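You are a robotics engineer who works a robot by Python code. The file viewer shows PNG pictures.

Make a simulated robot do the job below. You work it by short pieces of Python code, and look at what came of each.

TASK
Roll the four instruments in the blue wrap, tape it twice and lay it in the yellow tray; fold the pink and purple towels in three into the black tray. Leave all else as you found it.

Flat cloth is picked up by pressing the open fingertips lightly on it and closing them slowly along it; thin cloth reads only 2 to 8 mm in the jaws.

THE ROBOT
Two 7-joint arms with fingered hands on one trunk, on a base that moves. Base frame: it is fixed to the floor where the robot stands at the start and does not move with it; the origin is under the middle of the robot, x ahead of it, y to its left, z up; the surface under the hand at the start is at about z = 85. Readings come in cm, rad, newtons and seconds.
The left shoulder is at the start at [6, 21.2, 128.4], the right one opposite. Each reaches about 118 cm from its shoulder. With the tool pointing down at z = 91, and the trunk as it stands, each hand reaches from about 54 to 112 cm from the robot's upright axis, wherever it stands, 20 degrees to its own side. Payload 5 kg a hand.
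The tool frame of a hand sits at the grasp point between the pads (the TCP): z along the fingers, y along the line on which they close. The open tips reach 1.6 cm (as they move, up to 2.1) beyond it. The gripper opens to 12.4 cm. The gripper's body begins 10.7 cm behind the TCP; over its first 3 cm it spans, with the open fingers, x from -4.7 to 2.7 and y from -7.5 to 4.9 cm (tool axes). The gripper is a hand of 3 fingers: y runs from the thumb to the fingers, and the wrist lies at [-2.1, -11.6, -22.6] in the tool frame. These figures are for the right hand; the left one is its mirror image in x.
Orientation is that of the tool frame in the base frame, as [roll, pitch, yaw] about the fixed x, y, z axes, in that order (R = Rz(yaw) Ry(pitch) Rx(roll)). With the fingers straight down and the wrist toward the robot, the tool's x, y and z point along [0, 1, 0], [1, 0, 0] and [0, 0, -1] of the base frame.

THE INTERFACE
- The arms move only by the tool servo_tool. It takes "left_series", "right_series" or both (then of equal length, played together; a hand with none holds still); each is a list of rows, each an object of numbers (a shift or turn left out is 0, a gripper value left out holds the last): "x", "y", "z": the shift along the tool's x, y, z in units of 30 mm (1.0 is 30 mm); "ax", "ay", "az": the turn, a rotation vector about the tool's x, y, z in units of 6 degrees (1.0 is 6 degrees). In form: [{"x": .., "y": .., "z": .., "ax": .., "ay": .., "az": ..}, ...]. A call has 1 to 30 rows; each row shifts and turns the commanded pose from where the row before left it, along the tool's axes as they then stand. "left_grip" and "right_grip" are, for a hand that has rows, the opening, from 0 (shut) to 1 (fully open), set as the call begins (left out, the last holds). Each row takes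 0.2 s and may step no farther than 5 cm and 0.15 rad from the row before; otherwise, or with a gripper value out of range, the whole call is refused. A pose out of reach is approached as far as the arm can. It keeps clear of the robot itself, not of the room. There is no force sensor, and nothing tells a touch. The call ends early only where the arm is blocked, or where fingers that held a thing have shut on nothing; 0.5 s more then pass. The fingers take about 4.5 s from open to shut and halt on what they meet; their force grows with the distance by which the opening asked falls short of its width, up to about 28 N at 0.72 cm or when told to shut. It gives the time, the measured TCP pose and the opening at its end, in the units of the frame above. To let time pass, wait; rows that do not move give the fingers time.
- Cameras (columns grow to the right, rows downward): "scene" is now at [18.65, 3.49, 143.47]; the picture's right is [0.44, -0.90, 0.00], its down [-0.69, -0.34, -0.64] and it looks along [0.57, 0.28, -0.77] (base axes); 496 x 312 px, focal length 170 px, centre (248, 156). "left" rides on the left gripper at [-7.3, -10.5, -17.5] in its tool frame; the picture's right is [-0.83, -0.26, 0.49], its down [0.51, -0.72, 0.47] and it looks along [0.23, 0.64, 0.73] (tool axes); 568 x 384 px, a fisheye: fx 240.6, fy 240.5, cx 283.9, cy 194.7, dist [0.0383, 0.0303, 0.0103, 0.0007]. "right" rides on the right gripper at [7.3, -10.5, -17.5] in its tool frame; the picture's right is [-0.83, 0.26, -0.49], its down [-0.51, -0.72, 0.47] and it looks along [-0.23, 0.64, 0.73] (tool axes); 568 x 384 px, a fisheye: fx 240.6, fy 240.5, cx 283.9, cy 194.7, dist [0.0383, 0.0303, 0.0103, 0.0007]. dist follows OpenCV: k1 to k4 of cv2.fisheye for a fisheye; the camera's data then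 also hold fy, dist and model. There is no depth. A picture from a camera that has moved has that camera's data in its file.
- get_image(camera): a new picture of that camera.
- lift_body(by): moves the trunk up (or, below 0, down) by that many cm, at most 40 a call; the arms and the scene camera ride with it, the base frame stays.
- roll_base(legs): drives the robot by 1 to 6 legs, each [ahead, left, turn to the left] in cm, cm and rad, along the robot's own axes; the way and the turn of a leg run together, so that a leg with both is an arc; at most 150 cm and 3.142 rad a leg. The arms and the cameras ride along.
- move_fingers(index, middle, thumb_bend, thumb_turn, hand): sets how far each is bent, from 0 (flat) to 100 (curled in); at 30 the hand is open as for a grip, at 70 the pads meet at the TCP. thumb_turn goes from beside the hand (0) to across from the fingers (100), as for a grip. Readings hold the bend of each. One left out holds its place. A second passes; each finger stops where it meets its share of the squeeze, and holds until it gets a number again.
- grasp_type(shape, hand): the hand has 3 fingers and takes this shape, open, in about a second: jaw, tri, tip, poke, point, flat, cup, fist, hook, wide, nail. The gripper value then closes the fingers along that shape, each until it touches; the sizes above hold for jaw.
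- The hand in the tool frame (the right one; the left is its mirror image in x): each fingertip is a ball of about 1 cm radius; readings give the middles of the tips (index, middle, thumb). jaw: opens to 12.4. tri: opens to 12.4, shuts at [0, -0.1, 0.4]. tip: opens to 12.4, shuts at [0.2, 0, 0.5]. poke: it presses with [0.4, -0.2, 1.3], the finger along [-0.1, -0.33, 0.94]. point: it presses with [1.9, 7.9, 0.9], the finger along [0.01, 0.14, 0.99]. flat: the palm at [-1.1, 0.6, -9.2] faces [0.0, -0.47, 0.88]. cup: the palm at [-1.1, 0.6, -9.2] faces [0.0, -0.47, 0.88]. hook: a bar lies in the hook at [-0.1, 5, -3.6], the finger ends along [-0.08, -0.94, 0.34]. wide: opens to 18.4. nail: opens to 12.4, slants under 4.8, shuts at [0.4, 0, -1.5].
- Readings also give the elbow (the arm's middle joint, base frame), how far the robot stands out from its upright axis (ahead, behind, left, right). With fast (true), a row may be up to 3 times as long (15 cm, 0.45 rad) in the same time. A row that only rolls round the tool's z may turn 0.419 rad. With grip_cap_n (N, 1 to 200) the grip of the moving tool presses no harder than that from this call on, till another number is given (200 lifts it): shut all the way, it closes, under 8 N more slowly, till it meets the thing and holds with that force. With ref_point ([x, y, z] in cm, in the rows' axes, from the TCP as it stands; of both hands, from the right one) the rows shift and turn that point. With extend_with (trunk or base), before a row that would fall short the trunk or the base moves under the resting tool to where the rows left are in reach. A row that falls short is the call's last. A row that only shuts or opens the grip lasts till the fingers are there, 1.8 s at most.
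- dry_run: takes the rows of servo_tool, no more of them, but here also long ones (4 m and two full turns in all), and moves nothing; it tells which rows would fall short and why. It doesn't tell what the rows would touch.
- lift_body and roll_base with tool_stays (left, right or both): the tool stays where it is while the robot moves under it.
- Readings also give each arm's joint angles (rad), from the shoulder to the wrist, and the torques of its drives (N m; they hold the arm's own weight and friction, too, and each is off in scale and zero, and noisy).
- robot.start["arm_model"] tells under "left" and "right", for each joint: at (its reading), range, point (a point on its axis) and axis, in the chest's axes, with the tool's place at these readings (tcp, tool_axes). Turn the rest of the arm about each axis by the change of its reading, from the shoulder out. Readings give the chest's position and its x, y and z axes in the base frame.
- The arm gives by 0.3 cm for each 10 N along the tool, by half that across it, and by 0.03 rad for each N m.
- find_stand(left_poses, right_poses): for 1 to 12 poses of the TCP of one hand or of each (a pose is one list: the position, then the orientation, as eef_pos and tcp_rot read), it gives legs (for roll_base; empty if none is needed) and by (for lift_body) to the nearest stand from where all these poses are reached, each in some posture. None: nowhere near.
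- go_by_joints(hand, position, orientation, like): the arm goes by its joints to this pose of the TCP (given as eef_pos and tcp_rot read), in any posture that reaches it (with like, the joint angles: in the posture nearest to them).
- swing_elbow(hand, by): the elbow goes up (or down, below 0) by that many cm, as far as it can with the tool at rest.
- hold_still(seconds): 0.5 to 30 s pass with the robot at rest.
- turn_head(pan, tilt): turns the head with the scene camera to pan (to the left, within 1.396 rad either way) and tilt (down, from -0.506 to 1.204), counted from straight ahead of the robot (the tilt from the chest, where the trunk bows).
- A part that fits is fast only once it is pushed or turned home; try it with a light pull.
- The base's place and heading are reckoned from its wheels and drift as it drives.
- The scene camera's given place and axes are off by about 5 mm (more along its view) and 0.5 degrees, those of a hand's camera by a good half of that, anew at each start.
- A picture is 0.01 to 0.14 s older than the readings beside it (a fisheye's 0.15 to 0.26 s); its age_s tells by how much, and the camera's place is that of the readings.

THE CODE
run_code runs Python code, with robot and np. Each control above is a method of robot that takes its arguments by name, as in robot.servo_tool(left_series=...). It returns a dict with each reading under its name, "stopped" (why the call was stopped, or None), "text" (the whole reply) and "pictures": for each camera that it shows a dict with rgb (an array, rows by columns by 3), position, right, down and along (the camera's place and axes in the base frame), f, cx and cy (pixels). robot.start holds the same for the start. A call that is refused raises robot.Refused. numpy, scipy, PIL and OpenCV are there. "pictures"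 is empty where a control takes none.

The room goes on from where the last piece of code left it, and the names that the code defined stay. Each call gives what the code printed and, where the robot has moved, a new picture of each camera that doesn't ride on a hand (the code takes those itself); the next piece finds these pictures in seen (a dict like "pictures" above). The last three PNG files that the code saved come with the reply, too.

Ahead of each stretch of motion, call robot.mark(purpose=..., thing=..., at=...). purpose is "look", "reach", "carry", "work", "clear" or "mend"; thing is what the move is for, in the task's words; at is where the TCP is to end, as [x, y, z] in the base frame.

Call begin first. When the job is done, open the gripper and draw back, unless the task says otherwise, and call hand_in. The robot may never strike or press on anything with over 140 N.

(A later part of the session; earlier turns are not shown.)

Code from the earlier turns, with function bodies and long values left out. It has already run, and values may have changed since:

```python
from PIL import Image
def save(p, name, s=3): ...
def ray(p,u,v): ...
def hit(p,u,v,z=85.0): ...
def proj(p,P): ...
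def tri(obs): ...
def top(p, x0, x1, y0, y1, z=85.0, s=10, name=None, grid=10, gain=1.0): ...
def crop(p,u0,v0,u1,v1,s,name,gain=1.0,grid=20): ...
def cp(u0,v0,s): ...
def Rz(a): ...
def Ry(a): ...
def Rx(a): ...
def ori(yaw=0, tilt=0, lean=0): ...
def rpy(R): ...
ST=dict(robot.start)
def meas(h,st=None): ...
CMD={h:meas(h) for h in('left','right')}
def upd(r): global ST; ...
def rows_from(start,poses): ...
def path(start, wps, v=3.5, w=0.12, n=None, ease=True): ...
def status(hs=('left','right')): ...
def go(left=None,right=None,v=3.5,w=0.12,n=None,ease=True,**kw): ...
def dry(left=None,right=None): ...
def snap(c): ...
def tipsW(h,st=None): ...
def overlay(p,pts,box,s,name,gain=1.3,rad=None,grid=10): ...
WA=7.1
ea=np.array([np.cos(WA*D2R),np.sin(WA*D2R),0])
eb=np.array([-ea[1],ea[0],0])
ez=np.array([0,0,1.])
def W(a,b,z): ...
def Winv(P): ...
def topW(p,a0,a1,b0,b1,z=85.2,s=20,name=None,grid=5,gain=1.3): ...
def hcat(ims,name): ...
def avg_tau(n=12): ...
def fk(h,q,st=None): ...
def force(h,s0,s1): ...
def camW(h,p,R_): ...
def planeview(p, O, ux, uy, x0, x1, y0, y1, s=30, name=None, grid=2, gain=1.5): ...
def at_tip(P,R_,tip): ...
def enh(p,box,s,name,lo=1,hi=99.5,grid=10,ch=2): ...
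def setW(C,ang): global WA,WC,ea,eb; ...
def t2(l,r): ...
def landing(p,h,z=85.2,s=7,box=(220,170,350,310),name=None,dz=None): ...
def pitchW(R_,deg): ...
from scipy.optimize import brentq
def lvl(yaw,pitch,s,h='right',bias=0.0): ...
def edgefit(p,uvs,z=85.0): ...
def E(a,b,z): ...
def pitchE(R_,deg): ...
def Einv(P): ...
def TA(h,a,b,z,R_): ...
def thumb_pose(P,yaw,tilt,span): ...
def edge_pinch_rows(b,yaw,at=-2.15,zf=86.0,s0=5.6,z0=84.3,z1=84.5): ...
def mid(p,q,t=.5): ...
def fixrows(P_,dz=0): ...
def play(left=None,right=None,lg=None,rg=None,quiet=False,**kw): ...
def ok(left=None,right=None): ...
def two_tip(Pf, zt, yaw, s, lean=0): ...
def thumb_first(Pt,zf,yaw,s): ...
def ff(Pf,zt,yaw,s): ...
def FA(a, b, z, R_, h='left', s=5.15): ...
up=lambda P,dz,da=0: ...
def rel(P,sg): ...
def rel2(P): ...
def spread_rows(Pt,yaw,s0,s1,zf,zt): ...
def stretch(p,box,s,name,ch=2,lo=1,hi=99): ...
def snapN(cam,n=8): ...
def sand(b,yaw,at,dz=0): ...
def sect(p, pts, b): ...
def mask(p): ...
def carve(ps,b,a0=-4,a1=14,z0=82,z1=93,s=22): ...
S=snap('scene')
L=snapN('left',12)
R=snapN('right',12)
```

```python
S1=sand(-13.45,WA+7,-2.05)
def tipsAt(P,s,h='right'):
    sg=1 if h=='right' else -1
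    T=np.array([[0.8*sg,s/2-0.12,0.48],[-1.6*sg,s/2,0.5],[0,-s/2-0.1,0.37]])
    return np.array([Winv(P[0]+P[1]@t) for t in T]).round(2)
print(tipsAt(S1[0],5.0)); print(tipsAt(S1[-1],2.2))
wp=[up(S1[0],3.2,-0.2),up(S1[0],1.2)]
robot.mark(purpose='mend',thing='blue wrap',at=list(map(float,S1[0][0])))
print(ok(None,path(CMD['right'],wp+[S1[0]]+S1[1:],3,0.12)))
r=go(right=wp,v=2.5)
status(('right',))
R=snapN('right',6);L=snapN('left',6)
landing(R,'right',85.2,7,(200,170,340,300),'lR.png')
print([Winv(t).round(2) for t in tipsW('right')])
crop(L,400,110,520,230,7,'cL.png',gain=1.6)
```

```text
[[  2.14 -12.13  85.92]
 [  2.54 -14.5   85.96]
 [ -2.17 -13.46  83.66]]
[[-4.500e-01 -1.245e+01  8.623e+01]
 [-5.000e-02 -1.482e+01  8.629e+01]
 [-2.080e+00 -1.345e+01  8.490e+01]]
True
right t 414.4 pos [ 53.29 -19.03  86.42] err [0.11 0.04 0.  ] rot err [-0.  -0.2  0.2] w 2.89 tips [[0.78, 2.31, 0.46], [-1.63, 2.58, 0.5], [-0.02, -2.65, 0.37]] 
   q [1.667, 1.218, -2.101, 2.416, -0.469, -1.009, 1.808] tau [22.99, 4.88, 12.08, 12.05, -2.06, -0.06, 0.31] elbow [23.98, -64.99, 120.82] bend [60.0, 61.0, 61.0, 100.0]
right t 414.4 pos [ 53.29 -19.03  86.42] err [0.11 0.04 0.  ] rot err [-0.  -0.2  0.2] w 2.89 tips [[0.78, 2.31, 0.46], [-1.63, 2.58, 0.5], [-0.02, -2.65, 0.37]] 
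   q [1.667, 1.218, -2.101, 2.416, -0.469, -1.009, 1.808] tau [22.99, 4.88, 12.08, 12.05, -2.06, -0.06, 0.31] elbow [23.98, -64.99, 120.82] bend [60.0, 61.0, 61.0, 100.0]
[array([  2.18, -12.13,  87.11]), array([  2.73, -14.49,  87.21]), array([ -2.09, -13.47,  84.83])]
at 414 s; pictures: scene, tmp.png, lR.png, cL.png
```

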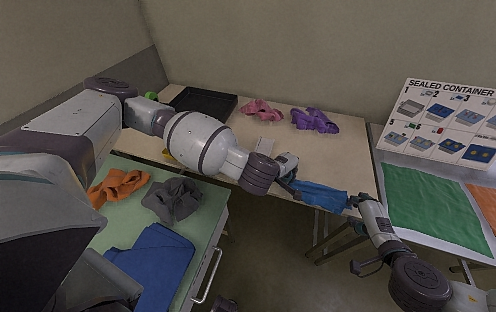

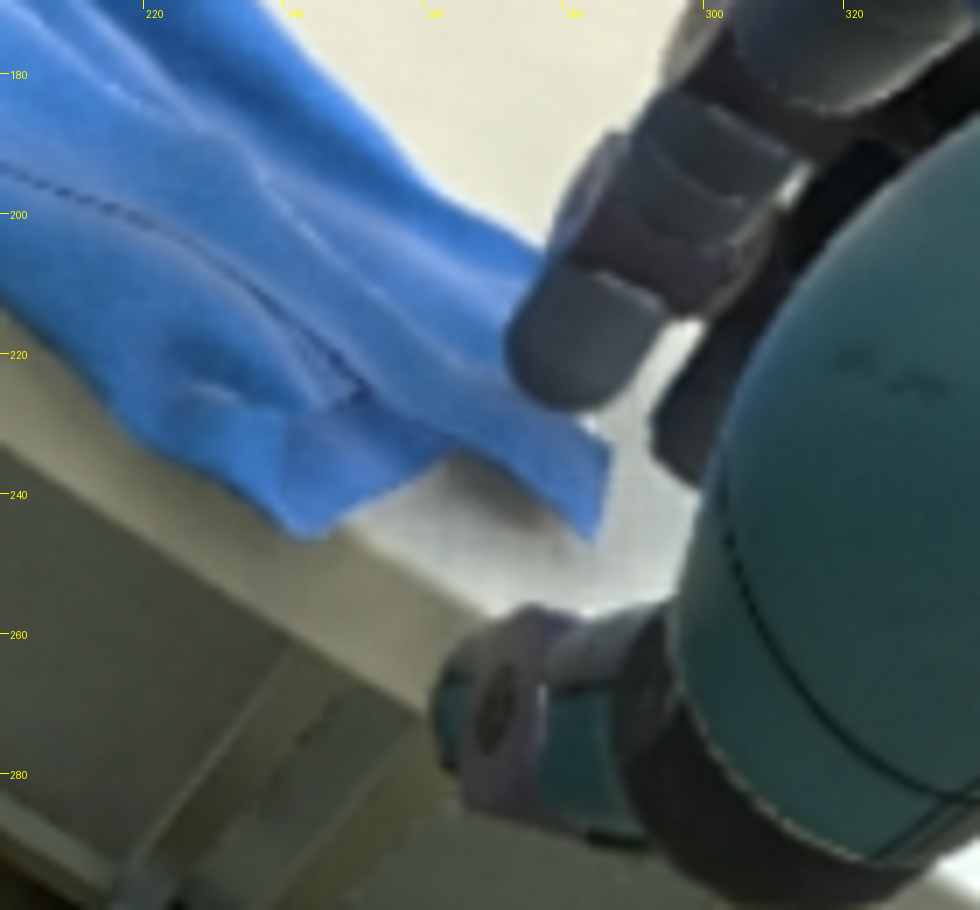

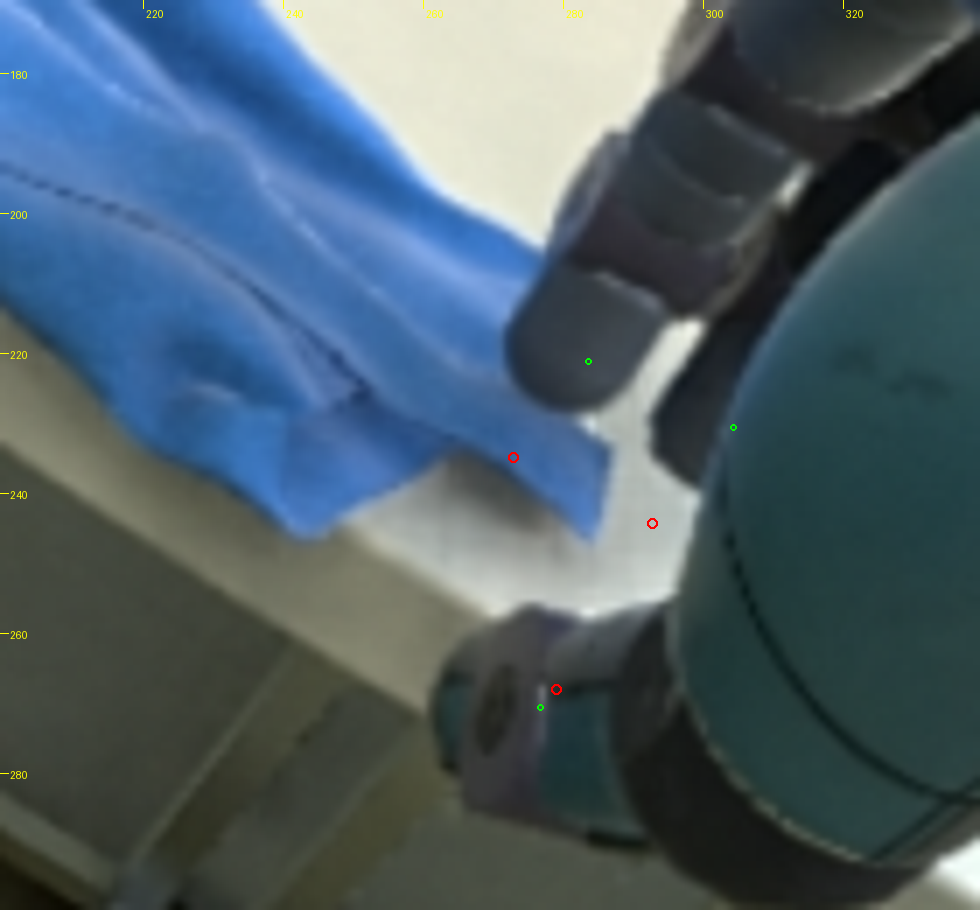

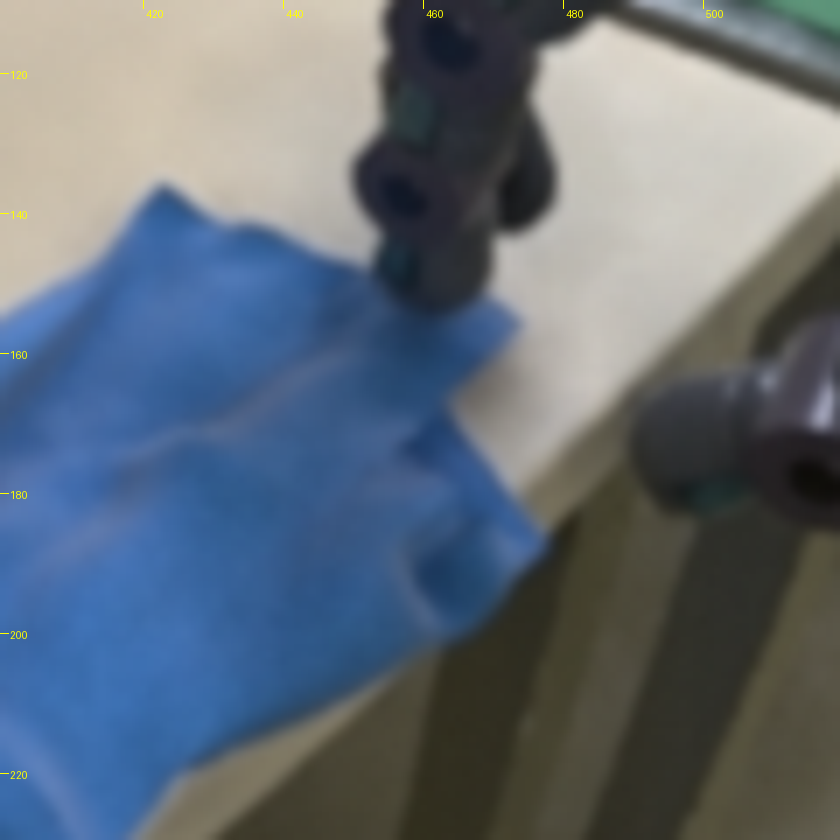

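```python
print(t2((474,155.7),(284,247)))
print(t2((478,187.5),(243,246.5)))
for uv in [(284,247),(286.5,233.5),(264,234),(243,246.5),(250,247),(270,257)]:
    print(uv,[Winv(hit(R,*uv,z)).round(2) for z in (85.0,85.2,85.6)])
topW(R,-4,8,-17,-4,85.2,60,'tR.png',1,1.7)
```

```text
(array([  1.43, -13.62,  85.2 ]), array([0.06, 0.06]))
(array([ -1.56, -10.01,  84.83]), array([0.07, 0.07]))
(284, 247) [array([  1.67, -13.66,  85.  ]), array([  1.33, -13.57,  85.2 ]), array([  0.65, -13.38,  85.6 ])]
(286.5, 233.5) [array([  4.41, -13.66,  85.  ]), array([  4.02, -13.57,  85.2 ]), array([  3.25, -13.38,  85.6 ])]
(264, 234) [array([  1.73, -11.29,  85.  ]), array([  1.39, -11.24,  85.2 ]), array([  0.71, -11.13,  85.6 ])]
(243, 246.5) [array([-1.9 , -9.94, 85.  ]), array([-2.17, -9.91, 85.2 ]), array([-2.73, -9.84, 85.6 ])]
(250, 247) [array([ -1.41, -10.51,  85.  ]), array([ -1.7 , -10.47,  85.2 ]), array([ -2.27, -10.38,  85.6 ])]
(270, 257) [array([ -1.1 , -12.51,  85.  ]), array([ -1.39, -12.43,  85.2 ]), array([ -1.97, -12.28,  85.6 ])]
at 414 s; pictures: tR.png
```

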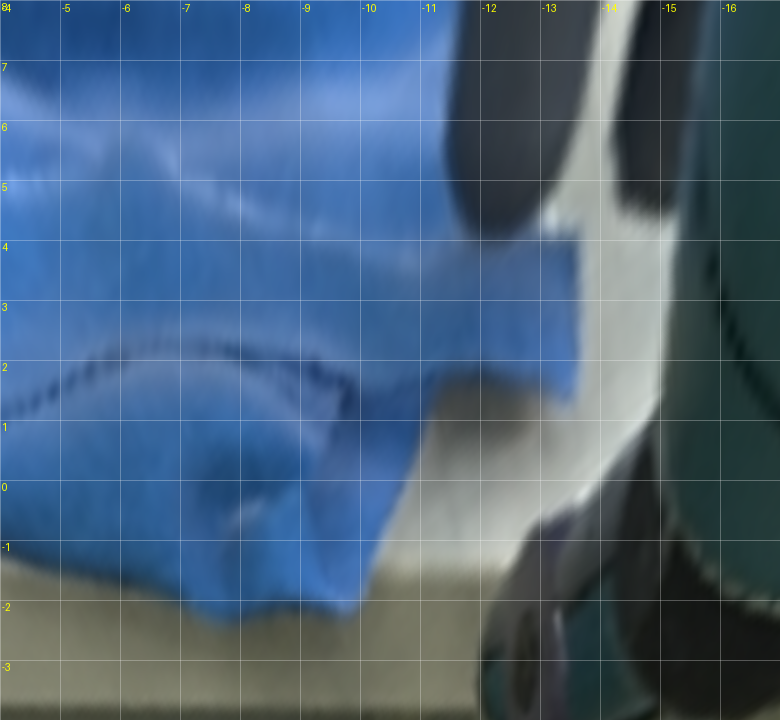

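```python
def sand2(b,yaw,at,rows,dz=0):
    out=[]
    for s,zt,zf in rows:
        t=brentq(lambda t:(ori(yaw,t)@np.array([0,s,0.16]))[2]-(zf-zt),0,70)
        out.append(thumb_pose(W(at,b,zt+dz),yaw,t,s))
    return out
rows=[(5.6,83.75,85.9),(5.15,83.75,85.88),(4.6,83.8,85.87),(4.05,83.95,85.86),(3.5,84.15,85.86),(2.95,84.42,85.87),(2.5,84.62,85.92),(2.25,84.75,86.05),(2.2,84.87,86.17),(2.2,84.95,86.25)]
S1=sand2(-13.7,WA+7,-2.05,rows)
print(tipsAt(S1[0],5.6))
s0=dict(ST)
robot.mark(purpose='mend',thing='blue wrap',at=list(map(float,S1[-1][0])))
r=play(None,[mid(CMD['right'],S1[0],t) for t in (0.25,0.55,0.85,1.0)],rg=0.29,grip_cap_n=10)
print([Winv(t).round(2) for t in tipsW('right')],force('right',s0,ST))
R=snapN('right',4)
crop(R,200,170,340,300,7,'cR.png',gain=1.6)
L=snapN('left',4);crop(L,400,110,520,230,7,'cL.png',gain=1.6)
```

```text
[[  2.91 -12.28  85.9 ]
 [  3.32 -14.65  85.93]
 [ -2.09 -13.7   83.71]]
right t 415.5 pos [ 53.74 -19.11  85.3 ] err [0.08 0.09 0.06] rot err [ 0.2 -0.1  0.2] w 3.58 tips [[0.91, 2.66, 0.48], [-1.57, 2.74, 0.47], [0.01, -2.89, 0.38]] 
   q [1.691, 1.203, -2.096, 2.395, -0.358, -0.977, 1.766] tau [22.3, 4.21, 12.23, 10.66, -1.96, -0.02, 0.48] elbow [24.81, -64.7, 121.11] bend [59.0, 59.0, 58.0, 100.0]
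[array([  2.96, -12.1 ,  85.96]), array([  3.34, -14.55,  86.  ]), array([ -1.98, -13.62,  83.76])] [-3.2 -1.7  3.3]
at 416 s; pictures: scene, cR.png, cL.png
```

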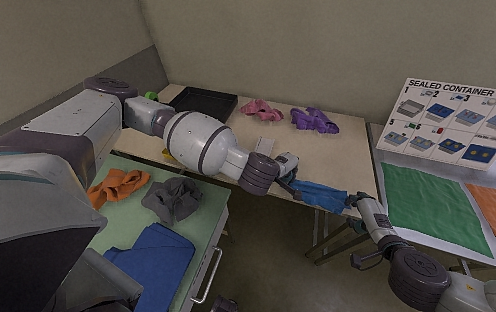

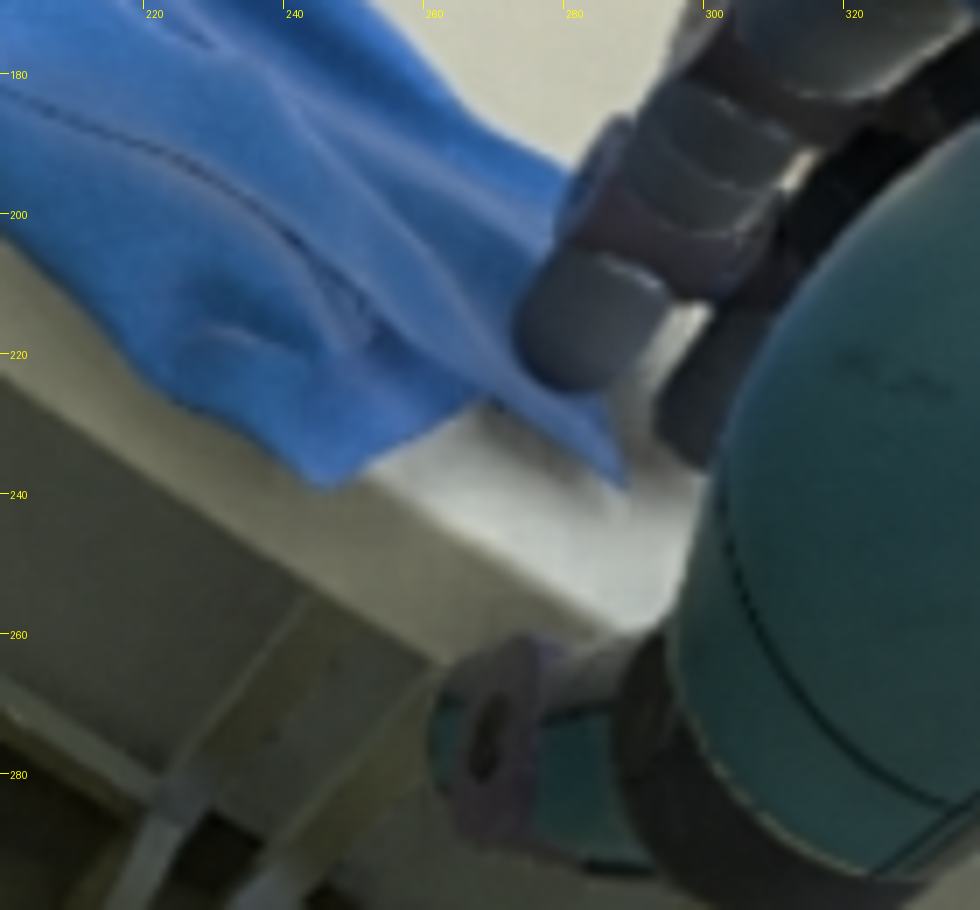

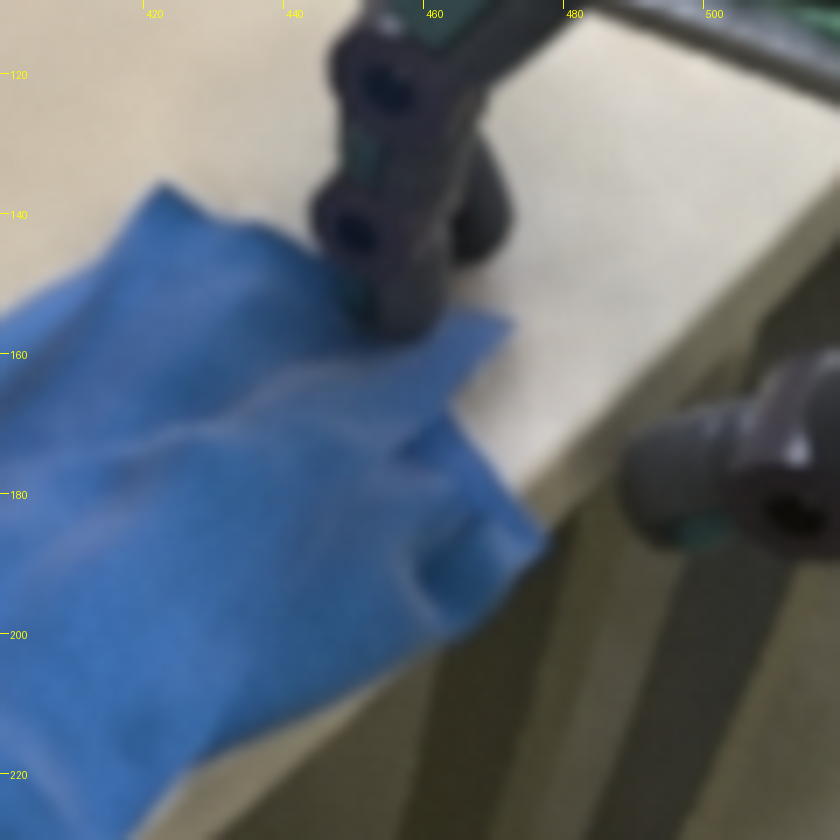

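```python
robot.mark(purpose='mend',thing='blue wrap',at=list(map(float,S1[-1][0])))
r=play(None,S1[1:],rg=0,grip_cap_n=10)
print([Winv(t).round(2) for t in tipsW('right')],force('right',s0,ST))
R=snapN('right',4)
crop(R,190,160,340,310,6,'cR.png',gain=1.6)
L=snapN('left',4);crop(L,400,110,520,230,7,'cL.png',gain=1.6)
```

```text
right t 417.8 pos [ 51.93 -19.67  86.03] err [0.   0.01 0.07] rot err [-0.2 -0.1  0. ] w 0.07 tips [[0.87, 0.22, 0.5], [-1.57, 1.71, 0.32], [-0.1, -1.19, 0.4]] 
   q [1.518, 1.23, -2.108, 2.379, -0.874, -1.1, 1.991] tau [21.2, 7.42, 10.21, 13.67, -1.97, -0.27, 0.37] elbow [22.2, -65.21, 118.39] bend [70.0, 66.0, 70.0, 100.0]
[array([ -1.02, -12.69,  85.79]), array([  0.29, -14.98,  86.9 ]), array([ -2.03, -13.79,  84.96])] [ 7.7  3.9 -3.4]
at 418 s; pictures: scene, cR.png, cL.png
```

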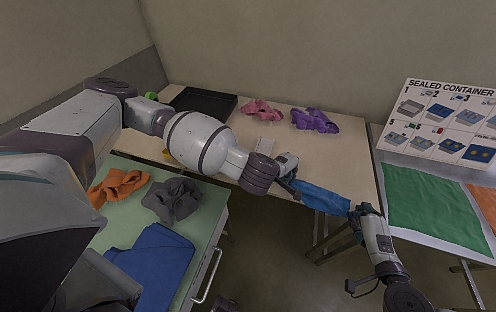

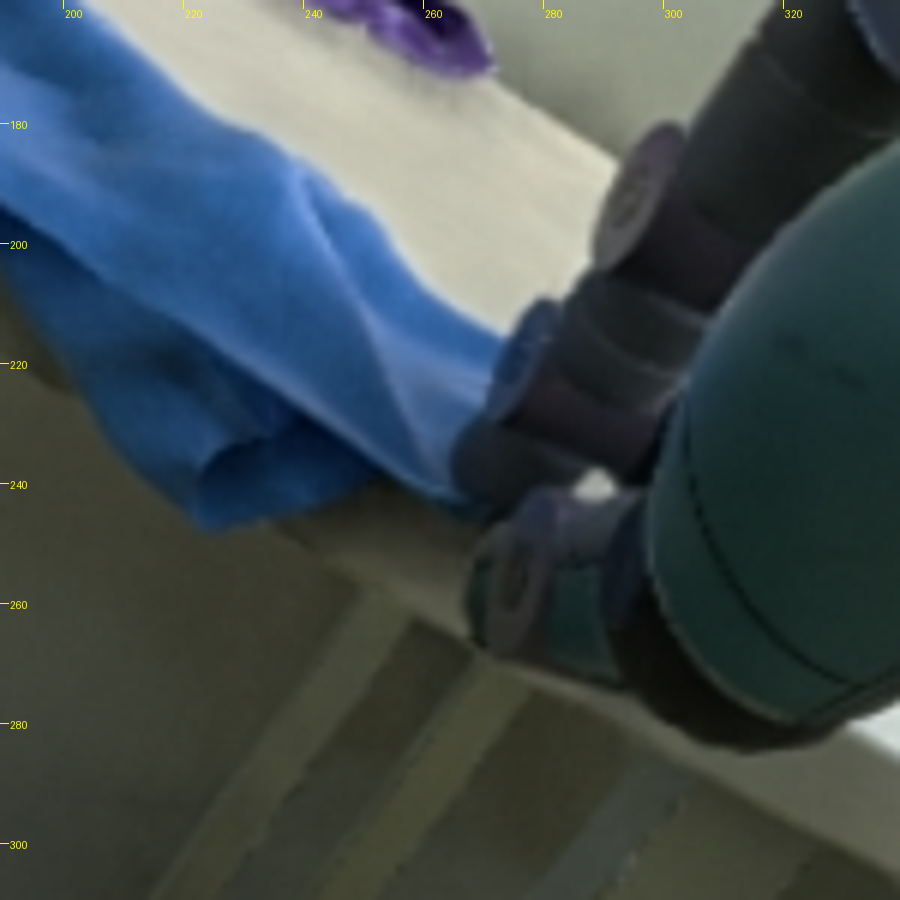

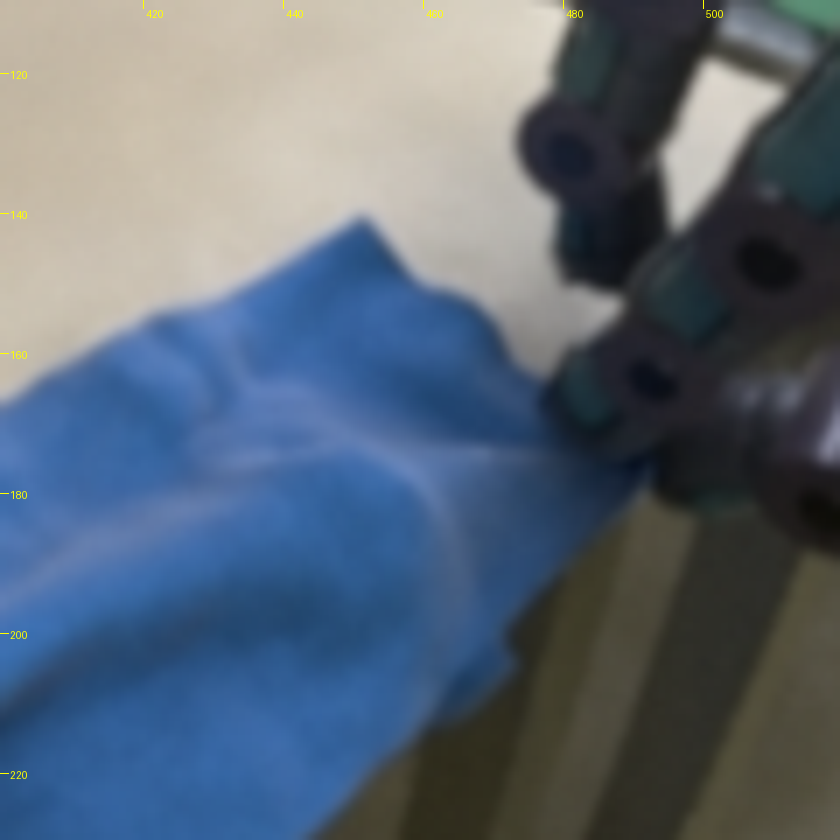

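```python
L=snapN('left',6); R=snapN('right',6)
topW(L,-6,12,-18,14,85.3,34,'tL.png',2,1.7)
crop(R,110,110,340,310,4,'cR.png',gain=1.7)
print(t2((473,203),(224,247.5)))
print([Winv(hit(L,451.5,140.5,z)).round(2) for z in (85.2,85.6,86)])
```

```text
(array([-1.81, -9.2 , 82.92]), array([0.22, 0.22]))
[array([  5.25, -14.35,  85.2 ]), array([  4.96, -13.92,  85.6 ]), array([  4.67, -13.48,  86.  ])]
at 418 s; pictures: tL.png, cR.png
```

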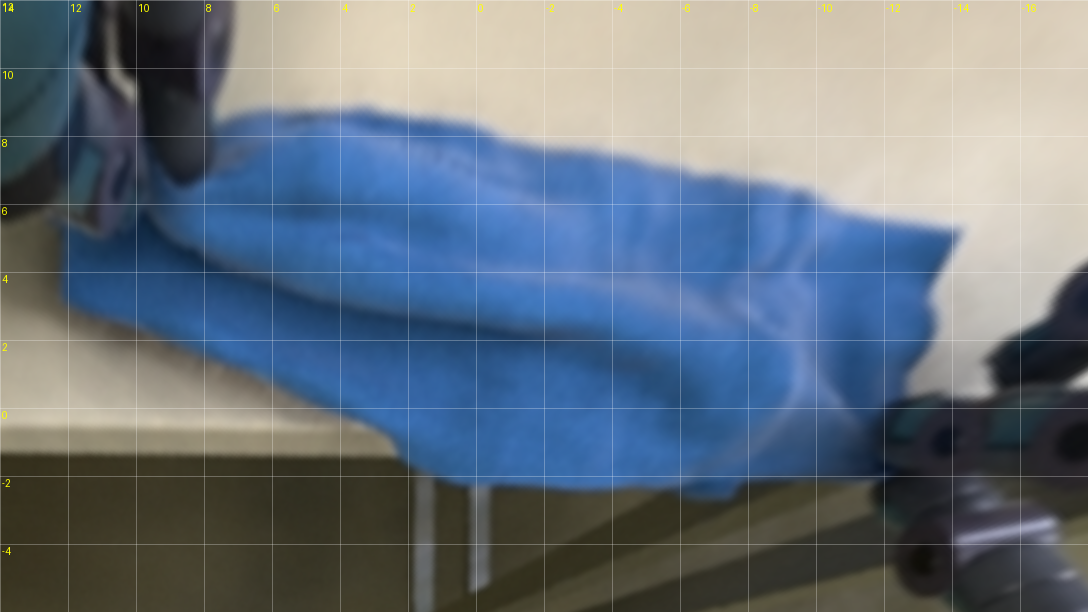

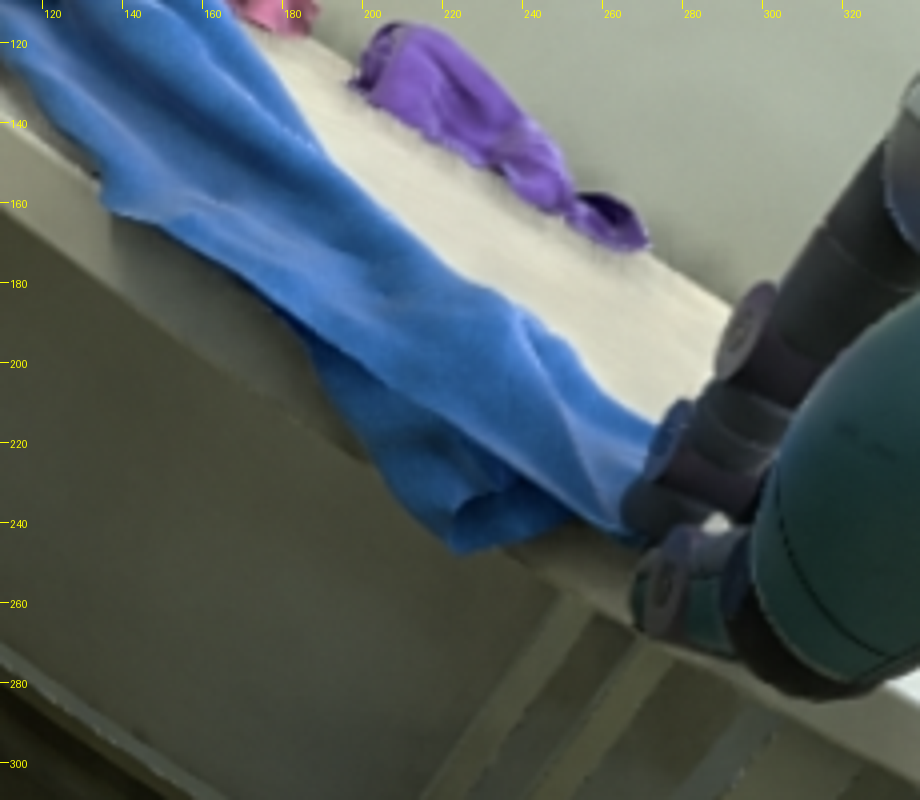

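```python
p,Q=CMD['right']
tgt=(p+ez*3.2+ea*1.2+eb*0.6,pitchW(Q,-4))
robot.mark(purpose='mend',thing='blue wrap',at=list(map(float,tgt[0])))
r=go(right=[(p+ez*1.3+ea*0.1,Q),tgt],v=1.0)
print([Winv(t).round(2) for t in tipsW('right')])
L=snapN('left',6); R=snapN('right',6)
crop(R,110,130,340,330,4,'cR.png',gain=1.9)
crop(L,330,100,530,290,5,'cL.png',gain=1.6)
```

```text
right t 419.3 pos [ 53.03 -18.83  89.2 ] err [0.01 0.08 0.04] rot err [ 0.3 -0.   0.2] w 0.08 tips [[0.86, 0.39, 0.47], [-1.55, 1.48, 0.28], [-0.19, -1.08, 0.3]] 
   q [1.592, 1.253, -2.059, 2.442, -0.668, -1.044, 1.89] tau [20.01, 5.61, 11.86, 13.11, -2.14, -0.34, 0.32] elbow [21.99, -65.6, 120.09] bend [70.0, 68.0, 70.0, 100.0]
[array([  0.3 , -12.02,  89.06]), array([  1.36, -14.32,  89.83]), array([ -0.85, -13.21,  88.32])]
at 419 s; pictures: scene, cR.png, cL.png
```

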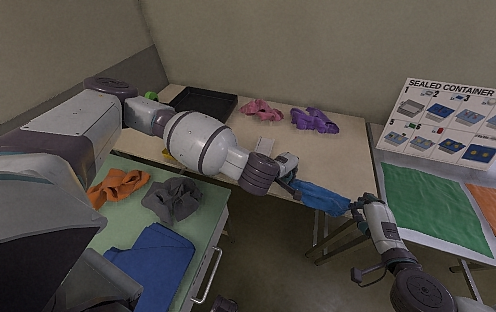

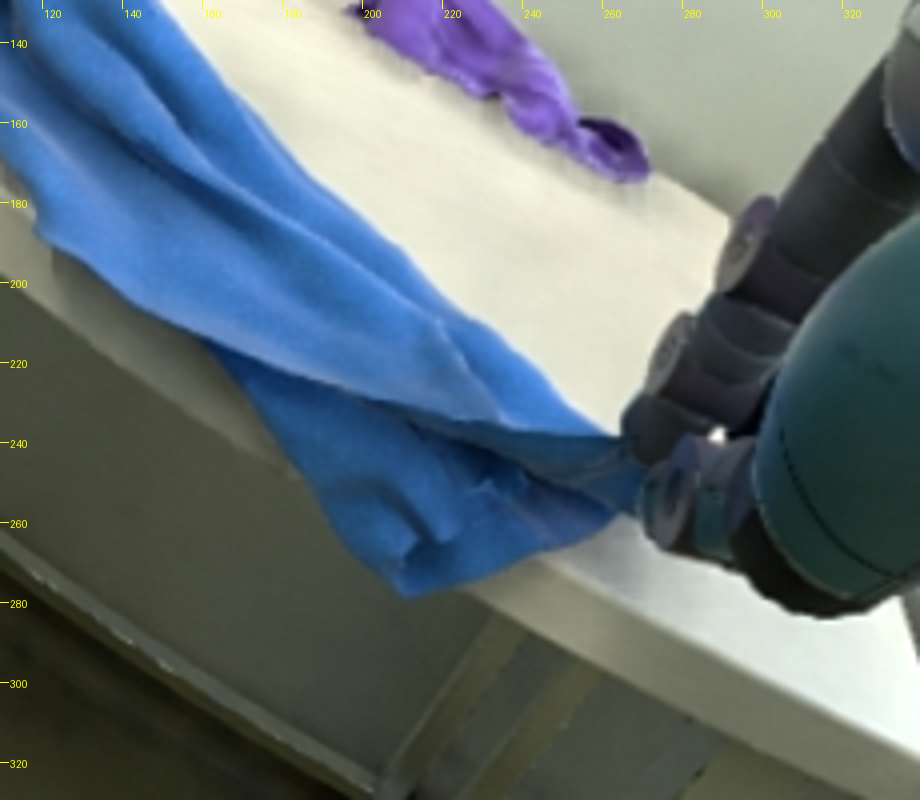

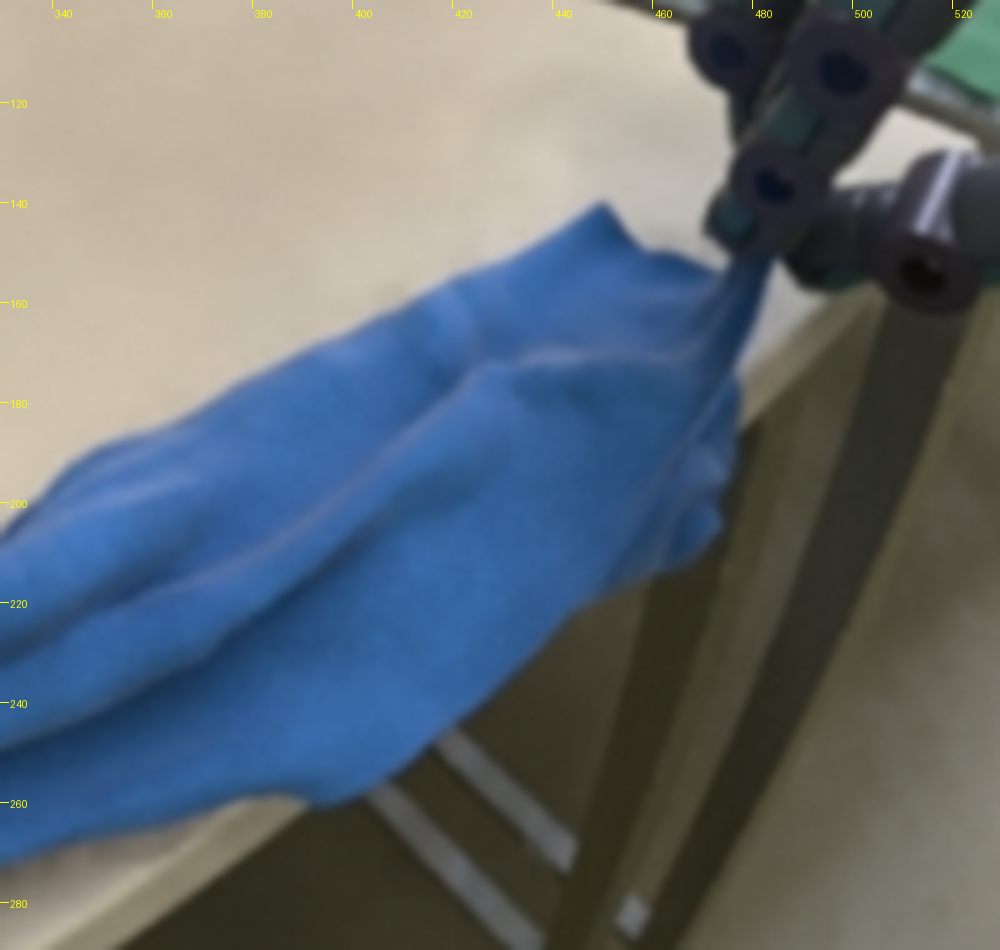

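```python
R=snapN('right',14);L=snapN('left',10)
stretch(R,(155,195,285,290),9,'sR.png',hi=80)
stretch(L,(290,125,500,290),5,'sL.png')
for uv in [(212,279),(262,257),(250,264),(232,250),(241,248),(222,244),(160,214),(235,236.5),(218,209)]:
    print(uv,[Winv(hit(R,*uv,z)).round(1) for z in (83,85.0,85.5,86.5)])
print(t2((474,203),(212,279)), t2((425,172),(218,209)), t2((469,170),(235,236.5)))
```

```text
(212, 279) [array([-1.8, -8.9, 83. ]), array([-4.4, -8.8, 85. ]), array([-5. , -8.8, 85.5]), array([-6.3, -8.7, 86.5])]
(262, 257) [array([  7. , -13.2,  83. ]), array([  3.2, -12.5,  85. ]), array([  2.3, -12.3,  85.5]), array([  0.4, -11.9,  86.5])]
(250, 264) [array([  4. , -11.9,  83. ]), array([  0.7, -11.4,  85. ]), array([ -0.2, -11.3,  85.5]), array([ -1.9, -11. ,  86.5])]
(232, 250) [array([ 4.7, -9.4, 83. ]), array([ 1.2, -9.2, 85. ]), array([ 0.4, -9.2, 85.5]), array([-1.4, -9.1, 86.5])]
(241, 248) [array([  6.3, -10.3,  83. ]), array([  2.6, -10. ,  85. ]), array([ 1.7, -9.9, 85.5]), array([-0.2, -9.7, 86.5])]
(222, 244) [array([ 4.7, -8. , 83. ]), array([ 1.2, -8.1, 85. ]), array([ 0.4, -8.1, 85.5]), array([-1.4, -8.1, 86.5])]
(160, 214) [array([ 2.9, -0.5, 83. ]), array([-0.3, -1.5, 85. ]), array([-1.1, -1.8, 85.5]), array([-2.7, -2.4, 86.5])]
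(235, 236.5) [array([ 8.1, -9. , 83. ]), array([ 4.2, -8.8, 85. ]), array([ 3.2, -8.8, 85.5]), array([ 1.2, -8.8, 86.5])]
(218, 209) [array([12.8, -4.9, 83. ]), array([ 8.2, -5.3, 85. ]), array([ 7. , -5.4, 85.5]), array([ 4.7, -5.7, 86.5])]
(array([-2.03, -9.  , 83.34]), array([0.18, 0.18])) (array([ 2.6 , -5.9 , 87.46]), array([0.04, 0.04])) (array([-0.77, -8.78, 87.64]), array([0.16, 0.16]))
at 419 s; pictures: sR.png, sL.png
```

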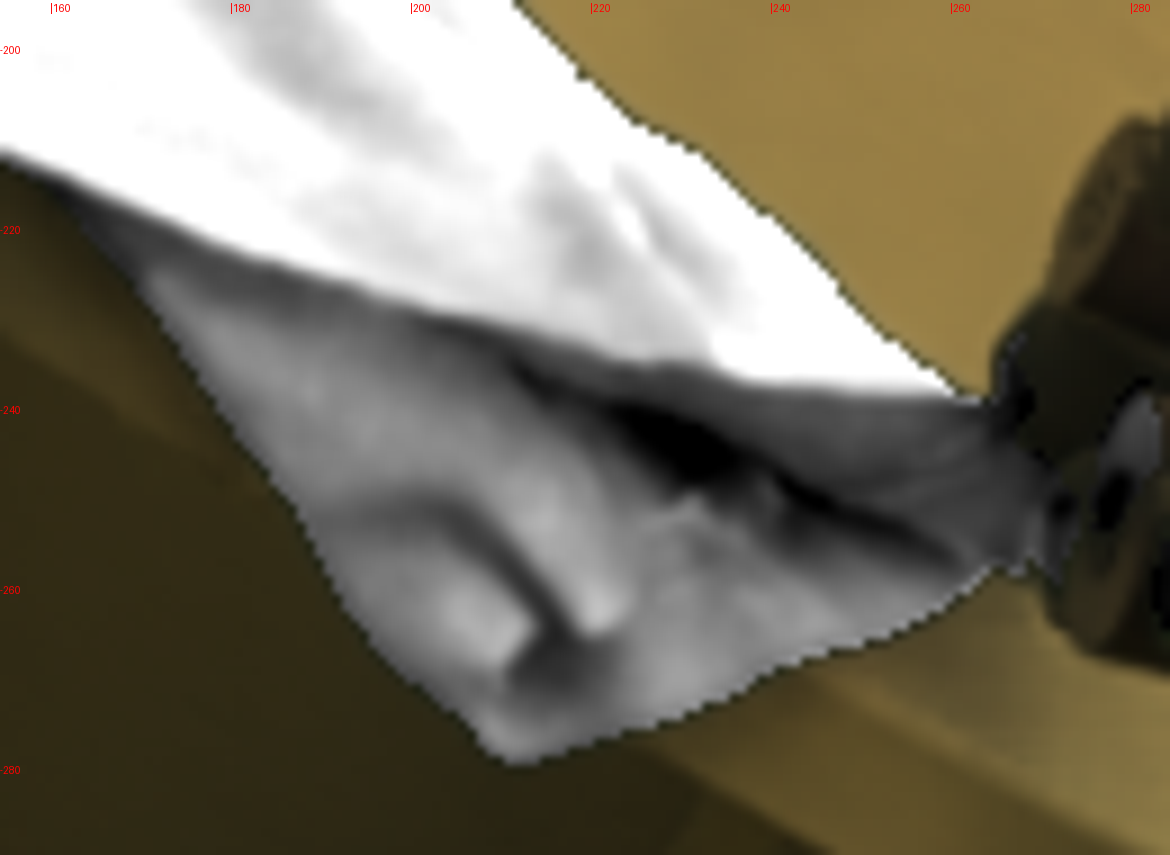

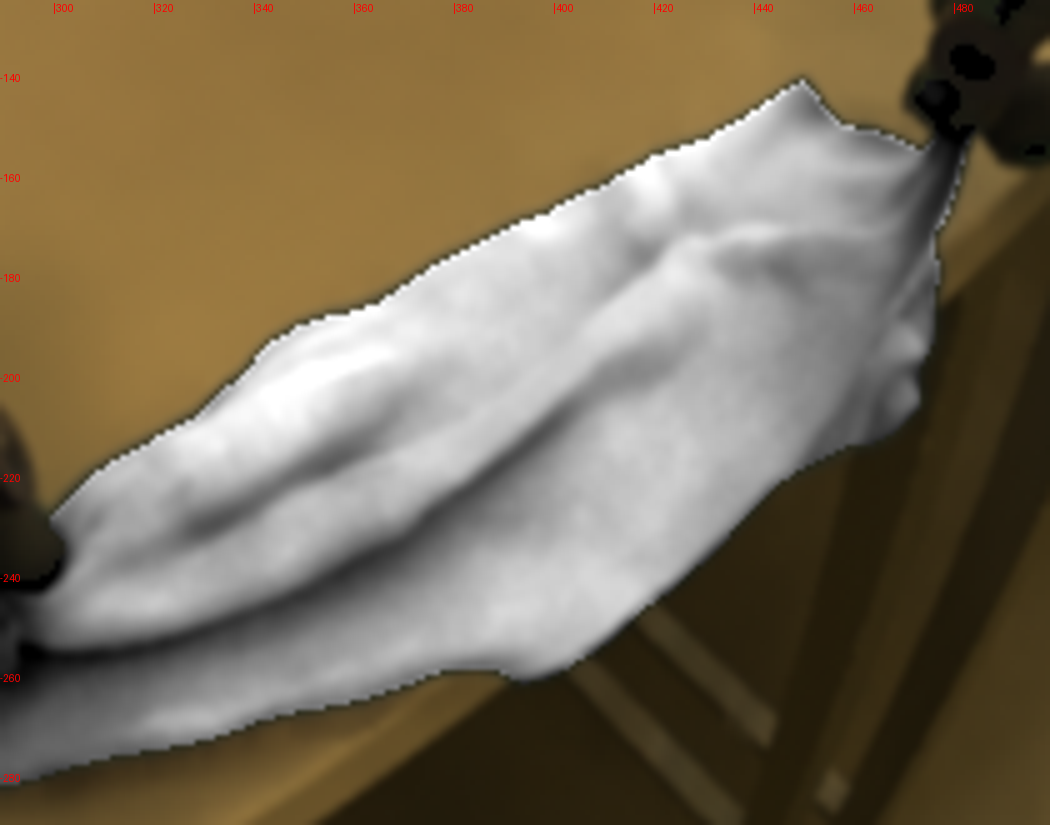

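```python
p,Q=CMD['right']
t1=(p+ez*2.1-ea*1.4+eb*0.9,Q)
robot.mark(purpose='work',thing='blue wrap',at=list(map(float,t1[0])))
r=go(right=[t1],v=0.9)
print([Winv(t).round(2) for t in tipsW('right')])
L=snapN('left',8); R=snapN('right',10)
crop(R,110,150,340,350,4,'cR.png',gain=2.0)
crop(L,330,100,530,290,5,'cL.png',gain=1.6)
topW(L,-6,12,-18,14,85.3,34,'tL.png',2,1.7)
```

```text
right t 420.8 pos [ 51.55 -18.17  91.35] err [0.04 0.05 0.09] rot err [ 0.3 -0.1  0.2] w 0.08 tips [[0.86, 0.39, 0.47], [-1.55, 1.48, 0.28], [-0.19, -1.08, 0.3]] 
   q [1.625, 1.269, -2.079, 2.505, -0.644, -1.075, 1.854] tau [19.38, 5.06, 11.82, 12.19, -2.07, -0.22, 0.35] elbow [21.62, -65.91, 120.79] bend [70.0, 68.0, 70.0, 100.0]
[array([ -1.07, -11.14,  91.22]), array([-1.000e-02, -1.345e+01,  9.198e+01]), array([ -2.21, -12.34,  90.46])]
at 421 s; pictures: scene, cR.png, cL.png, tL.png
```

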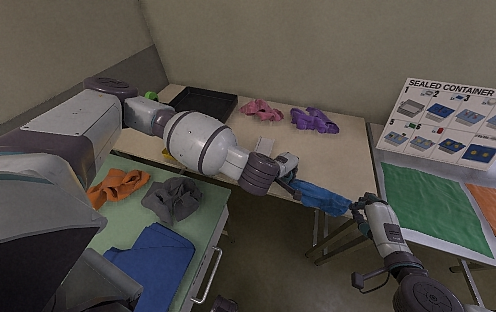

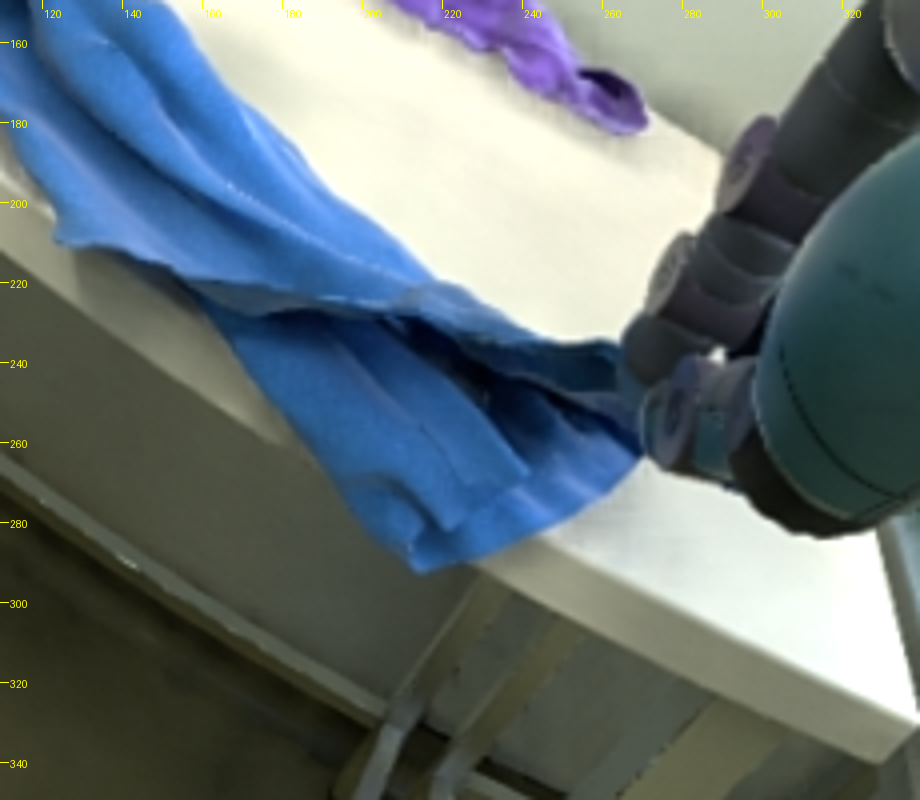

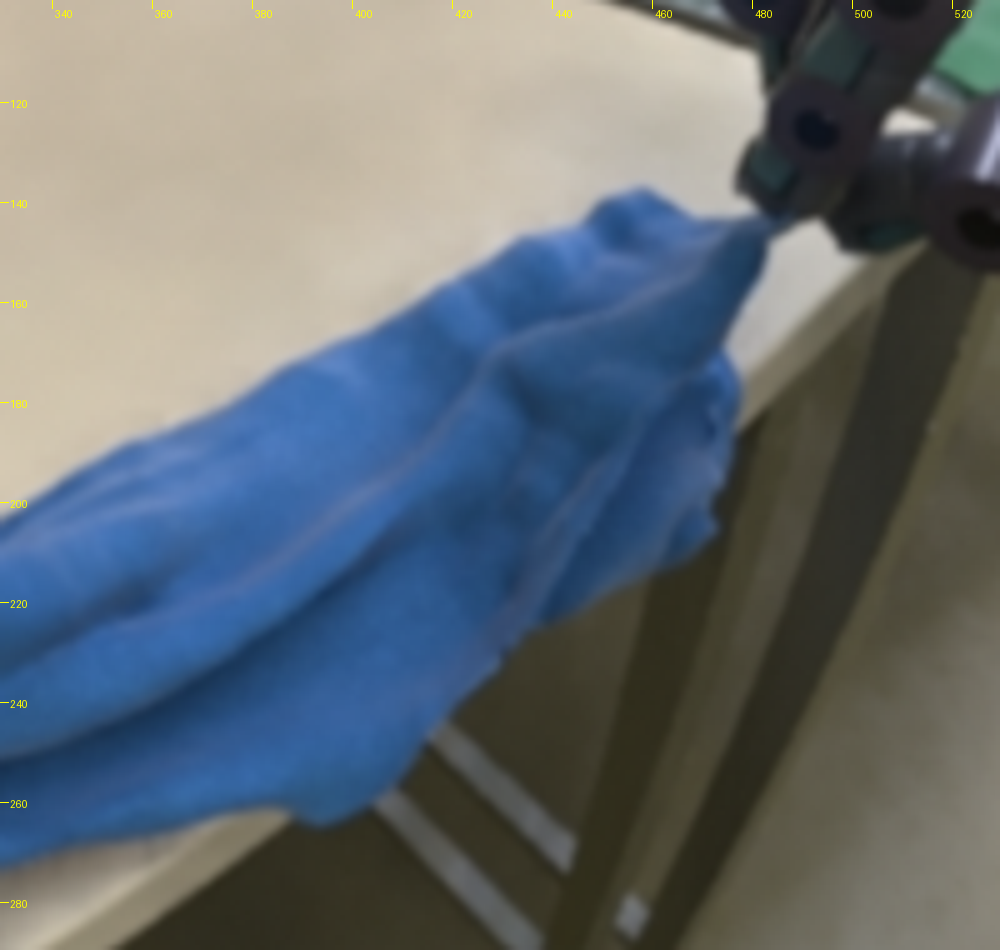

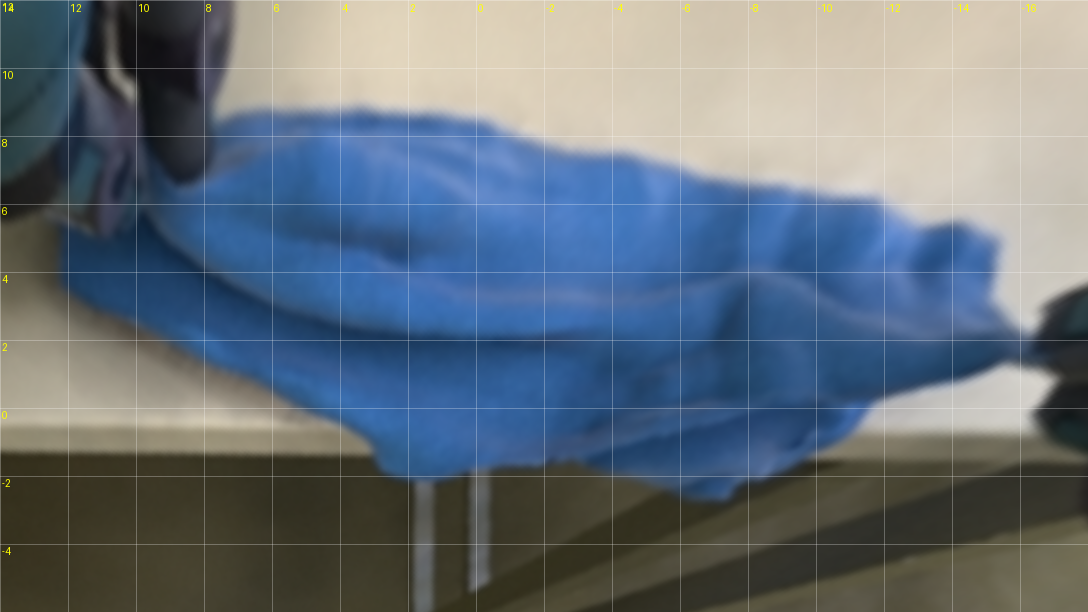

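```python
R=snapN('right',24)
stretch(R,(155,210,285,300),9,'sR.png',hi=85)
im=R['rgb'][215:295,185:285].astype(np.float32)
g=(np.clip(im/255,0,1)**0.55*330).clip(0,255).astype(np.uint8)
Image.fromarray(g).resize((1200,960),Image.BICUBIC).save('gR.png')
for uv in [(214,292),(221,282),(241,268),(228,250),(213,232),(231,248),(245,247),(270,263),(245,283),(192,230),(222,262)]:
    print(uv,[Winv(hit(R,*uv,z)).round(1) for z in (84,85.0,85.5,86.2)])
```

```text
(214, 292) [array([-3.3, -8.8, 84. ]), array([-4.5, -8.7, 85. ]), array([-5.1, -8.7, 85.5]), array([-5.9, -8.6, 86.2])]
(221, 282) [array([-1.5, -9.1, 84. ]), array([-2.8, -8.9, 85. ]), array([-3.4, -8.9, 85.5]), array([-4.3, -8.8, 86.2])]
(241, 268) [array([  2.7, -10.5,  84. ]), array([  1.2, -10.3,  85. ]), array([  0.4, -10.2,  85.5]), array([ -0.7, -10. ,  86.2])]
(228, 250) [array([ 4.8, -8.2, 84. ]), array([ 3.1, -8.1, 85. ]), array([ 2.2, -8.1, 85.5]), array([ 1.1, -8.1, 86.2])]
(213, 232) [array([ 6.8, -5.4, 84. ]), array([ 4.9, -5.5, 85. ]), array([ 4. , -5.5, 85.5]), array([ 2.7, -5.6, 86.2])]
(231, 248) [array([ 5.6, -8.4, 84. ]), array([ 3.9, -8.3, 85. ]), array([ 3. , -8.3, 85.5]), array([ 1.8, -8.2, 86.2])]
(245, 247) [array([  7.8, -10. ,  84. ]), array([ 5.9, -9.9, 85. ]), array([ 5. , -9.8, 85.5]), array([ 3.6, -9.6, 86.2])]
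(270, 263) [array([  7.5, -14. ,  84. ]), array([  5.6, -13.6,  85. ]), array([  4.6, -13.4,  85.5]), array([  3.3, -13.1,  86.2])]
(245, 283) [array([  0.5, -11.5,  84. ]), array([ -0.9, -11.2,  85. ]), array([ -1.7, -11.1,  85.5]), array([ -2.6, -10.9,  86.2])]
(192, 230) [array([ 4.3, -3.2, 84. ]), array([ 2.6, -3.4, 85. ]), array([ 1.8, -3.6, 85.5]), array([ 0.6, -3.8, 86.2])]
(222, 262) [array([ 1.8, -8.2, 84. ]), array([ 0.3, -8.2, 85. ]), array([-0.5, -8.1, 85.5]), array([-1.5, -8.1, 86.2])]
at 421 s; pictures: sR.png, gR.png
```

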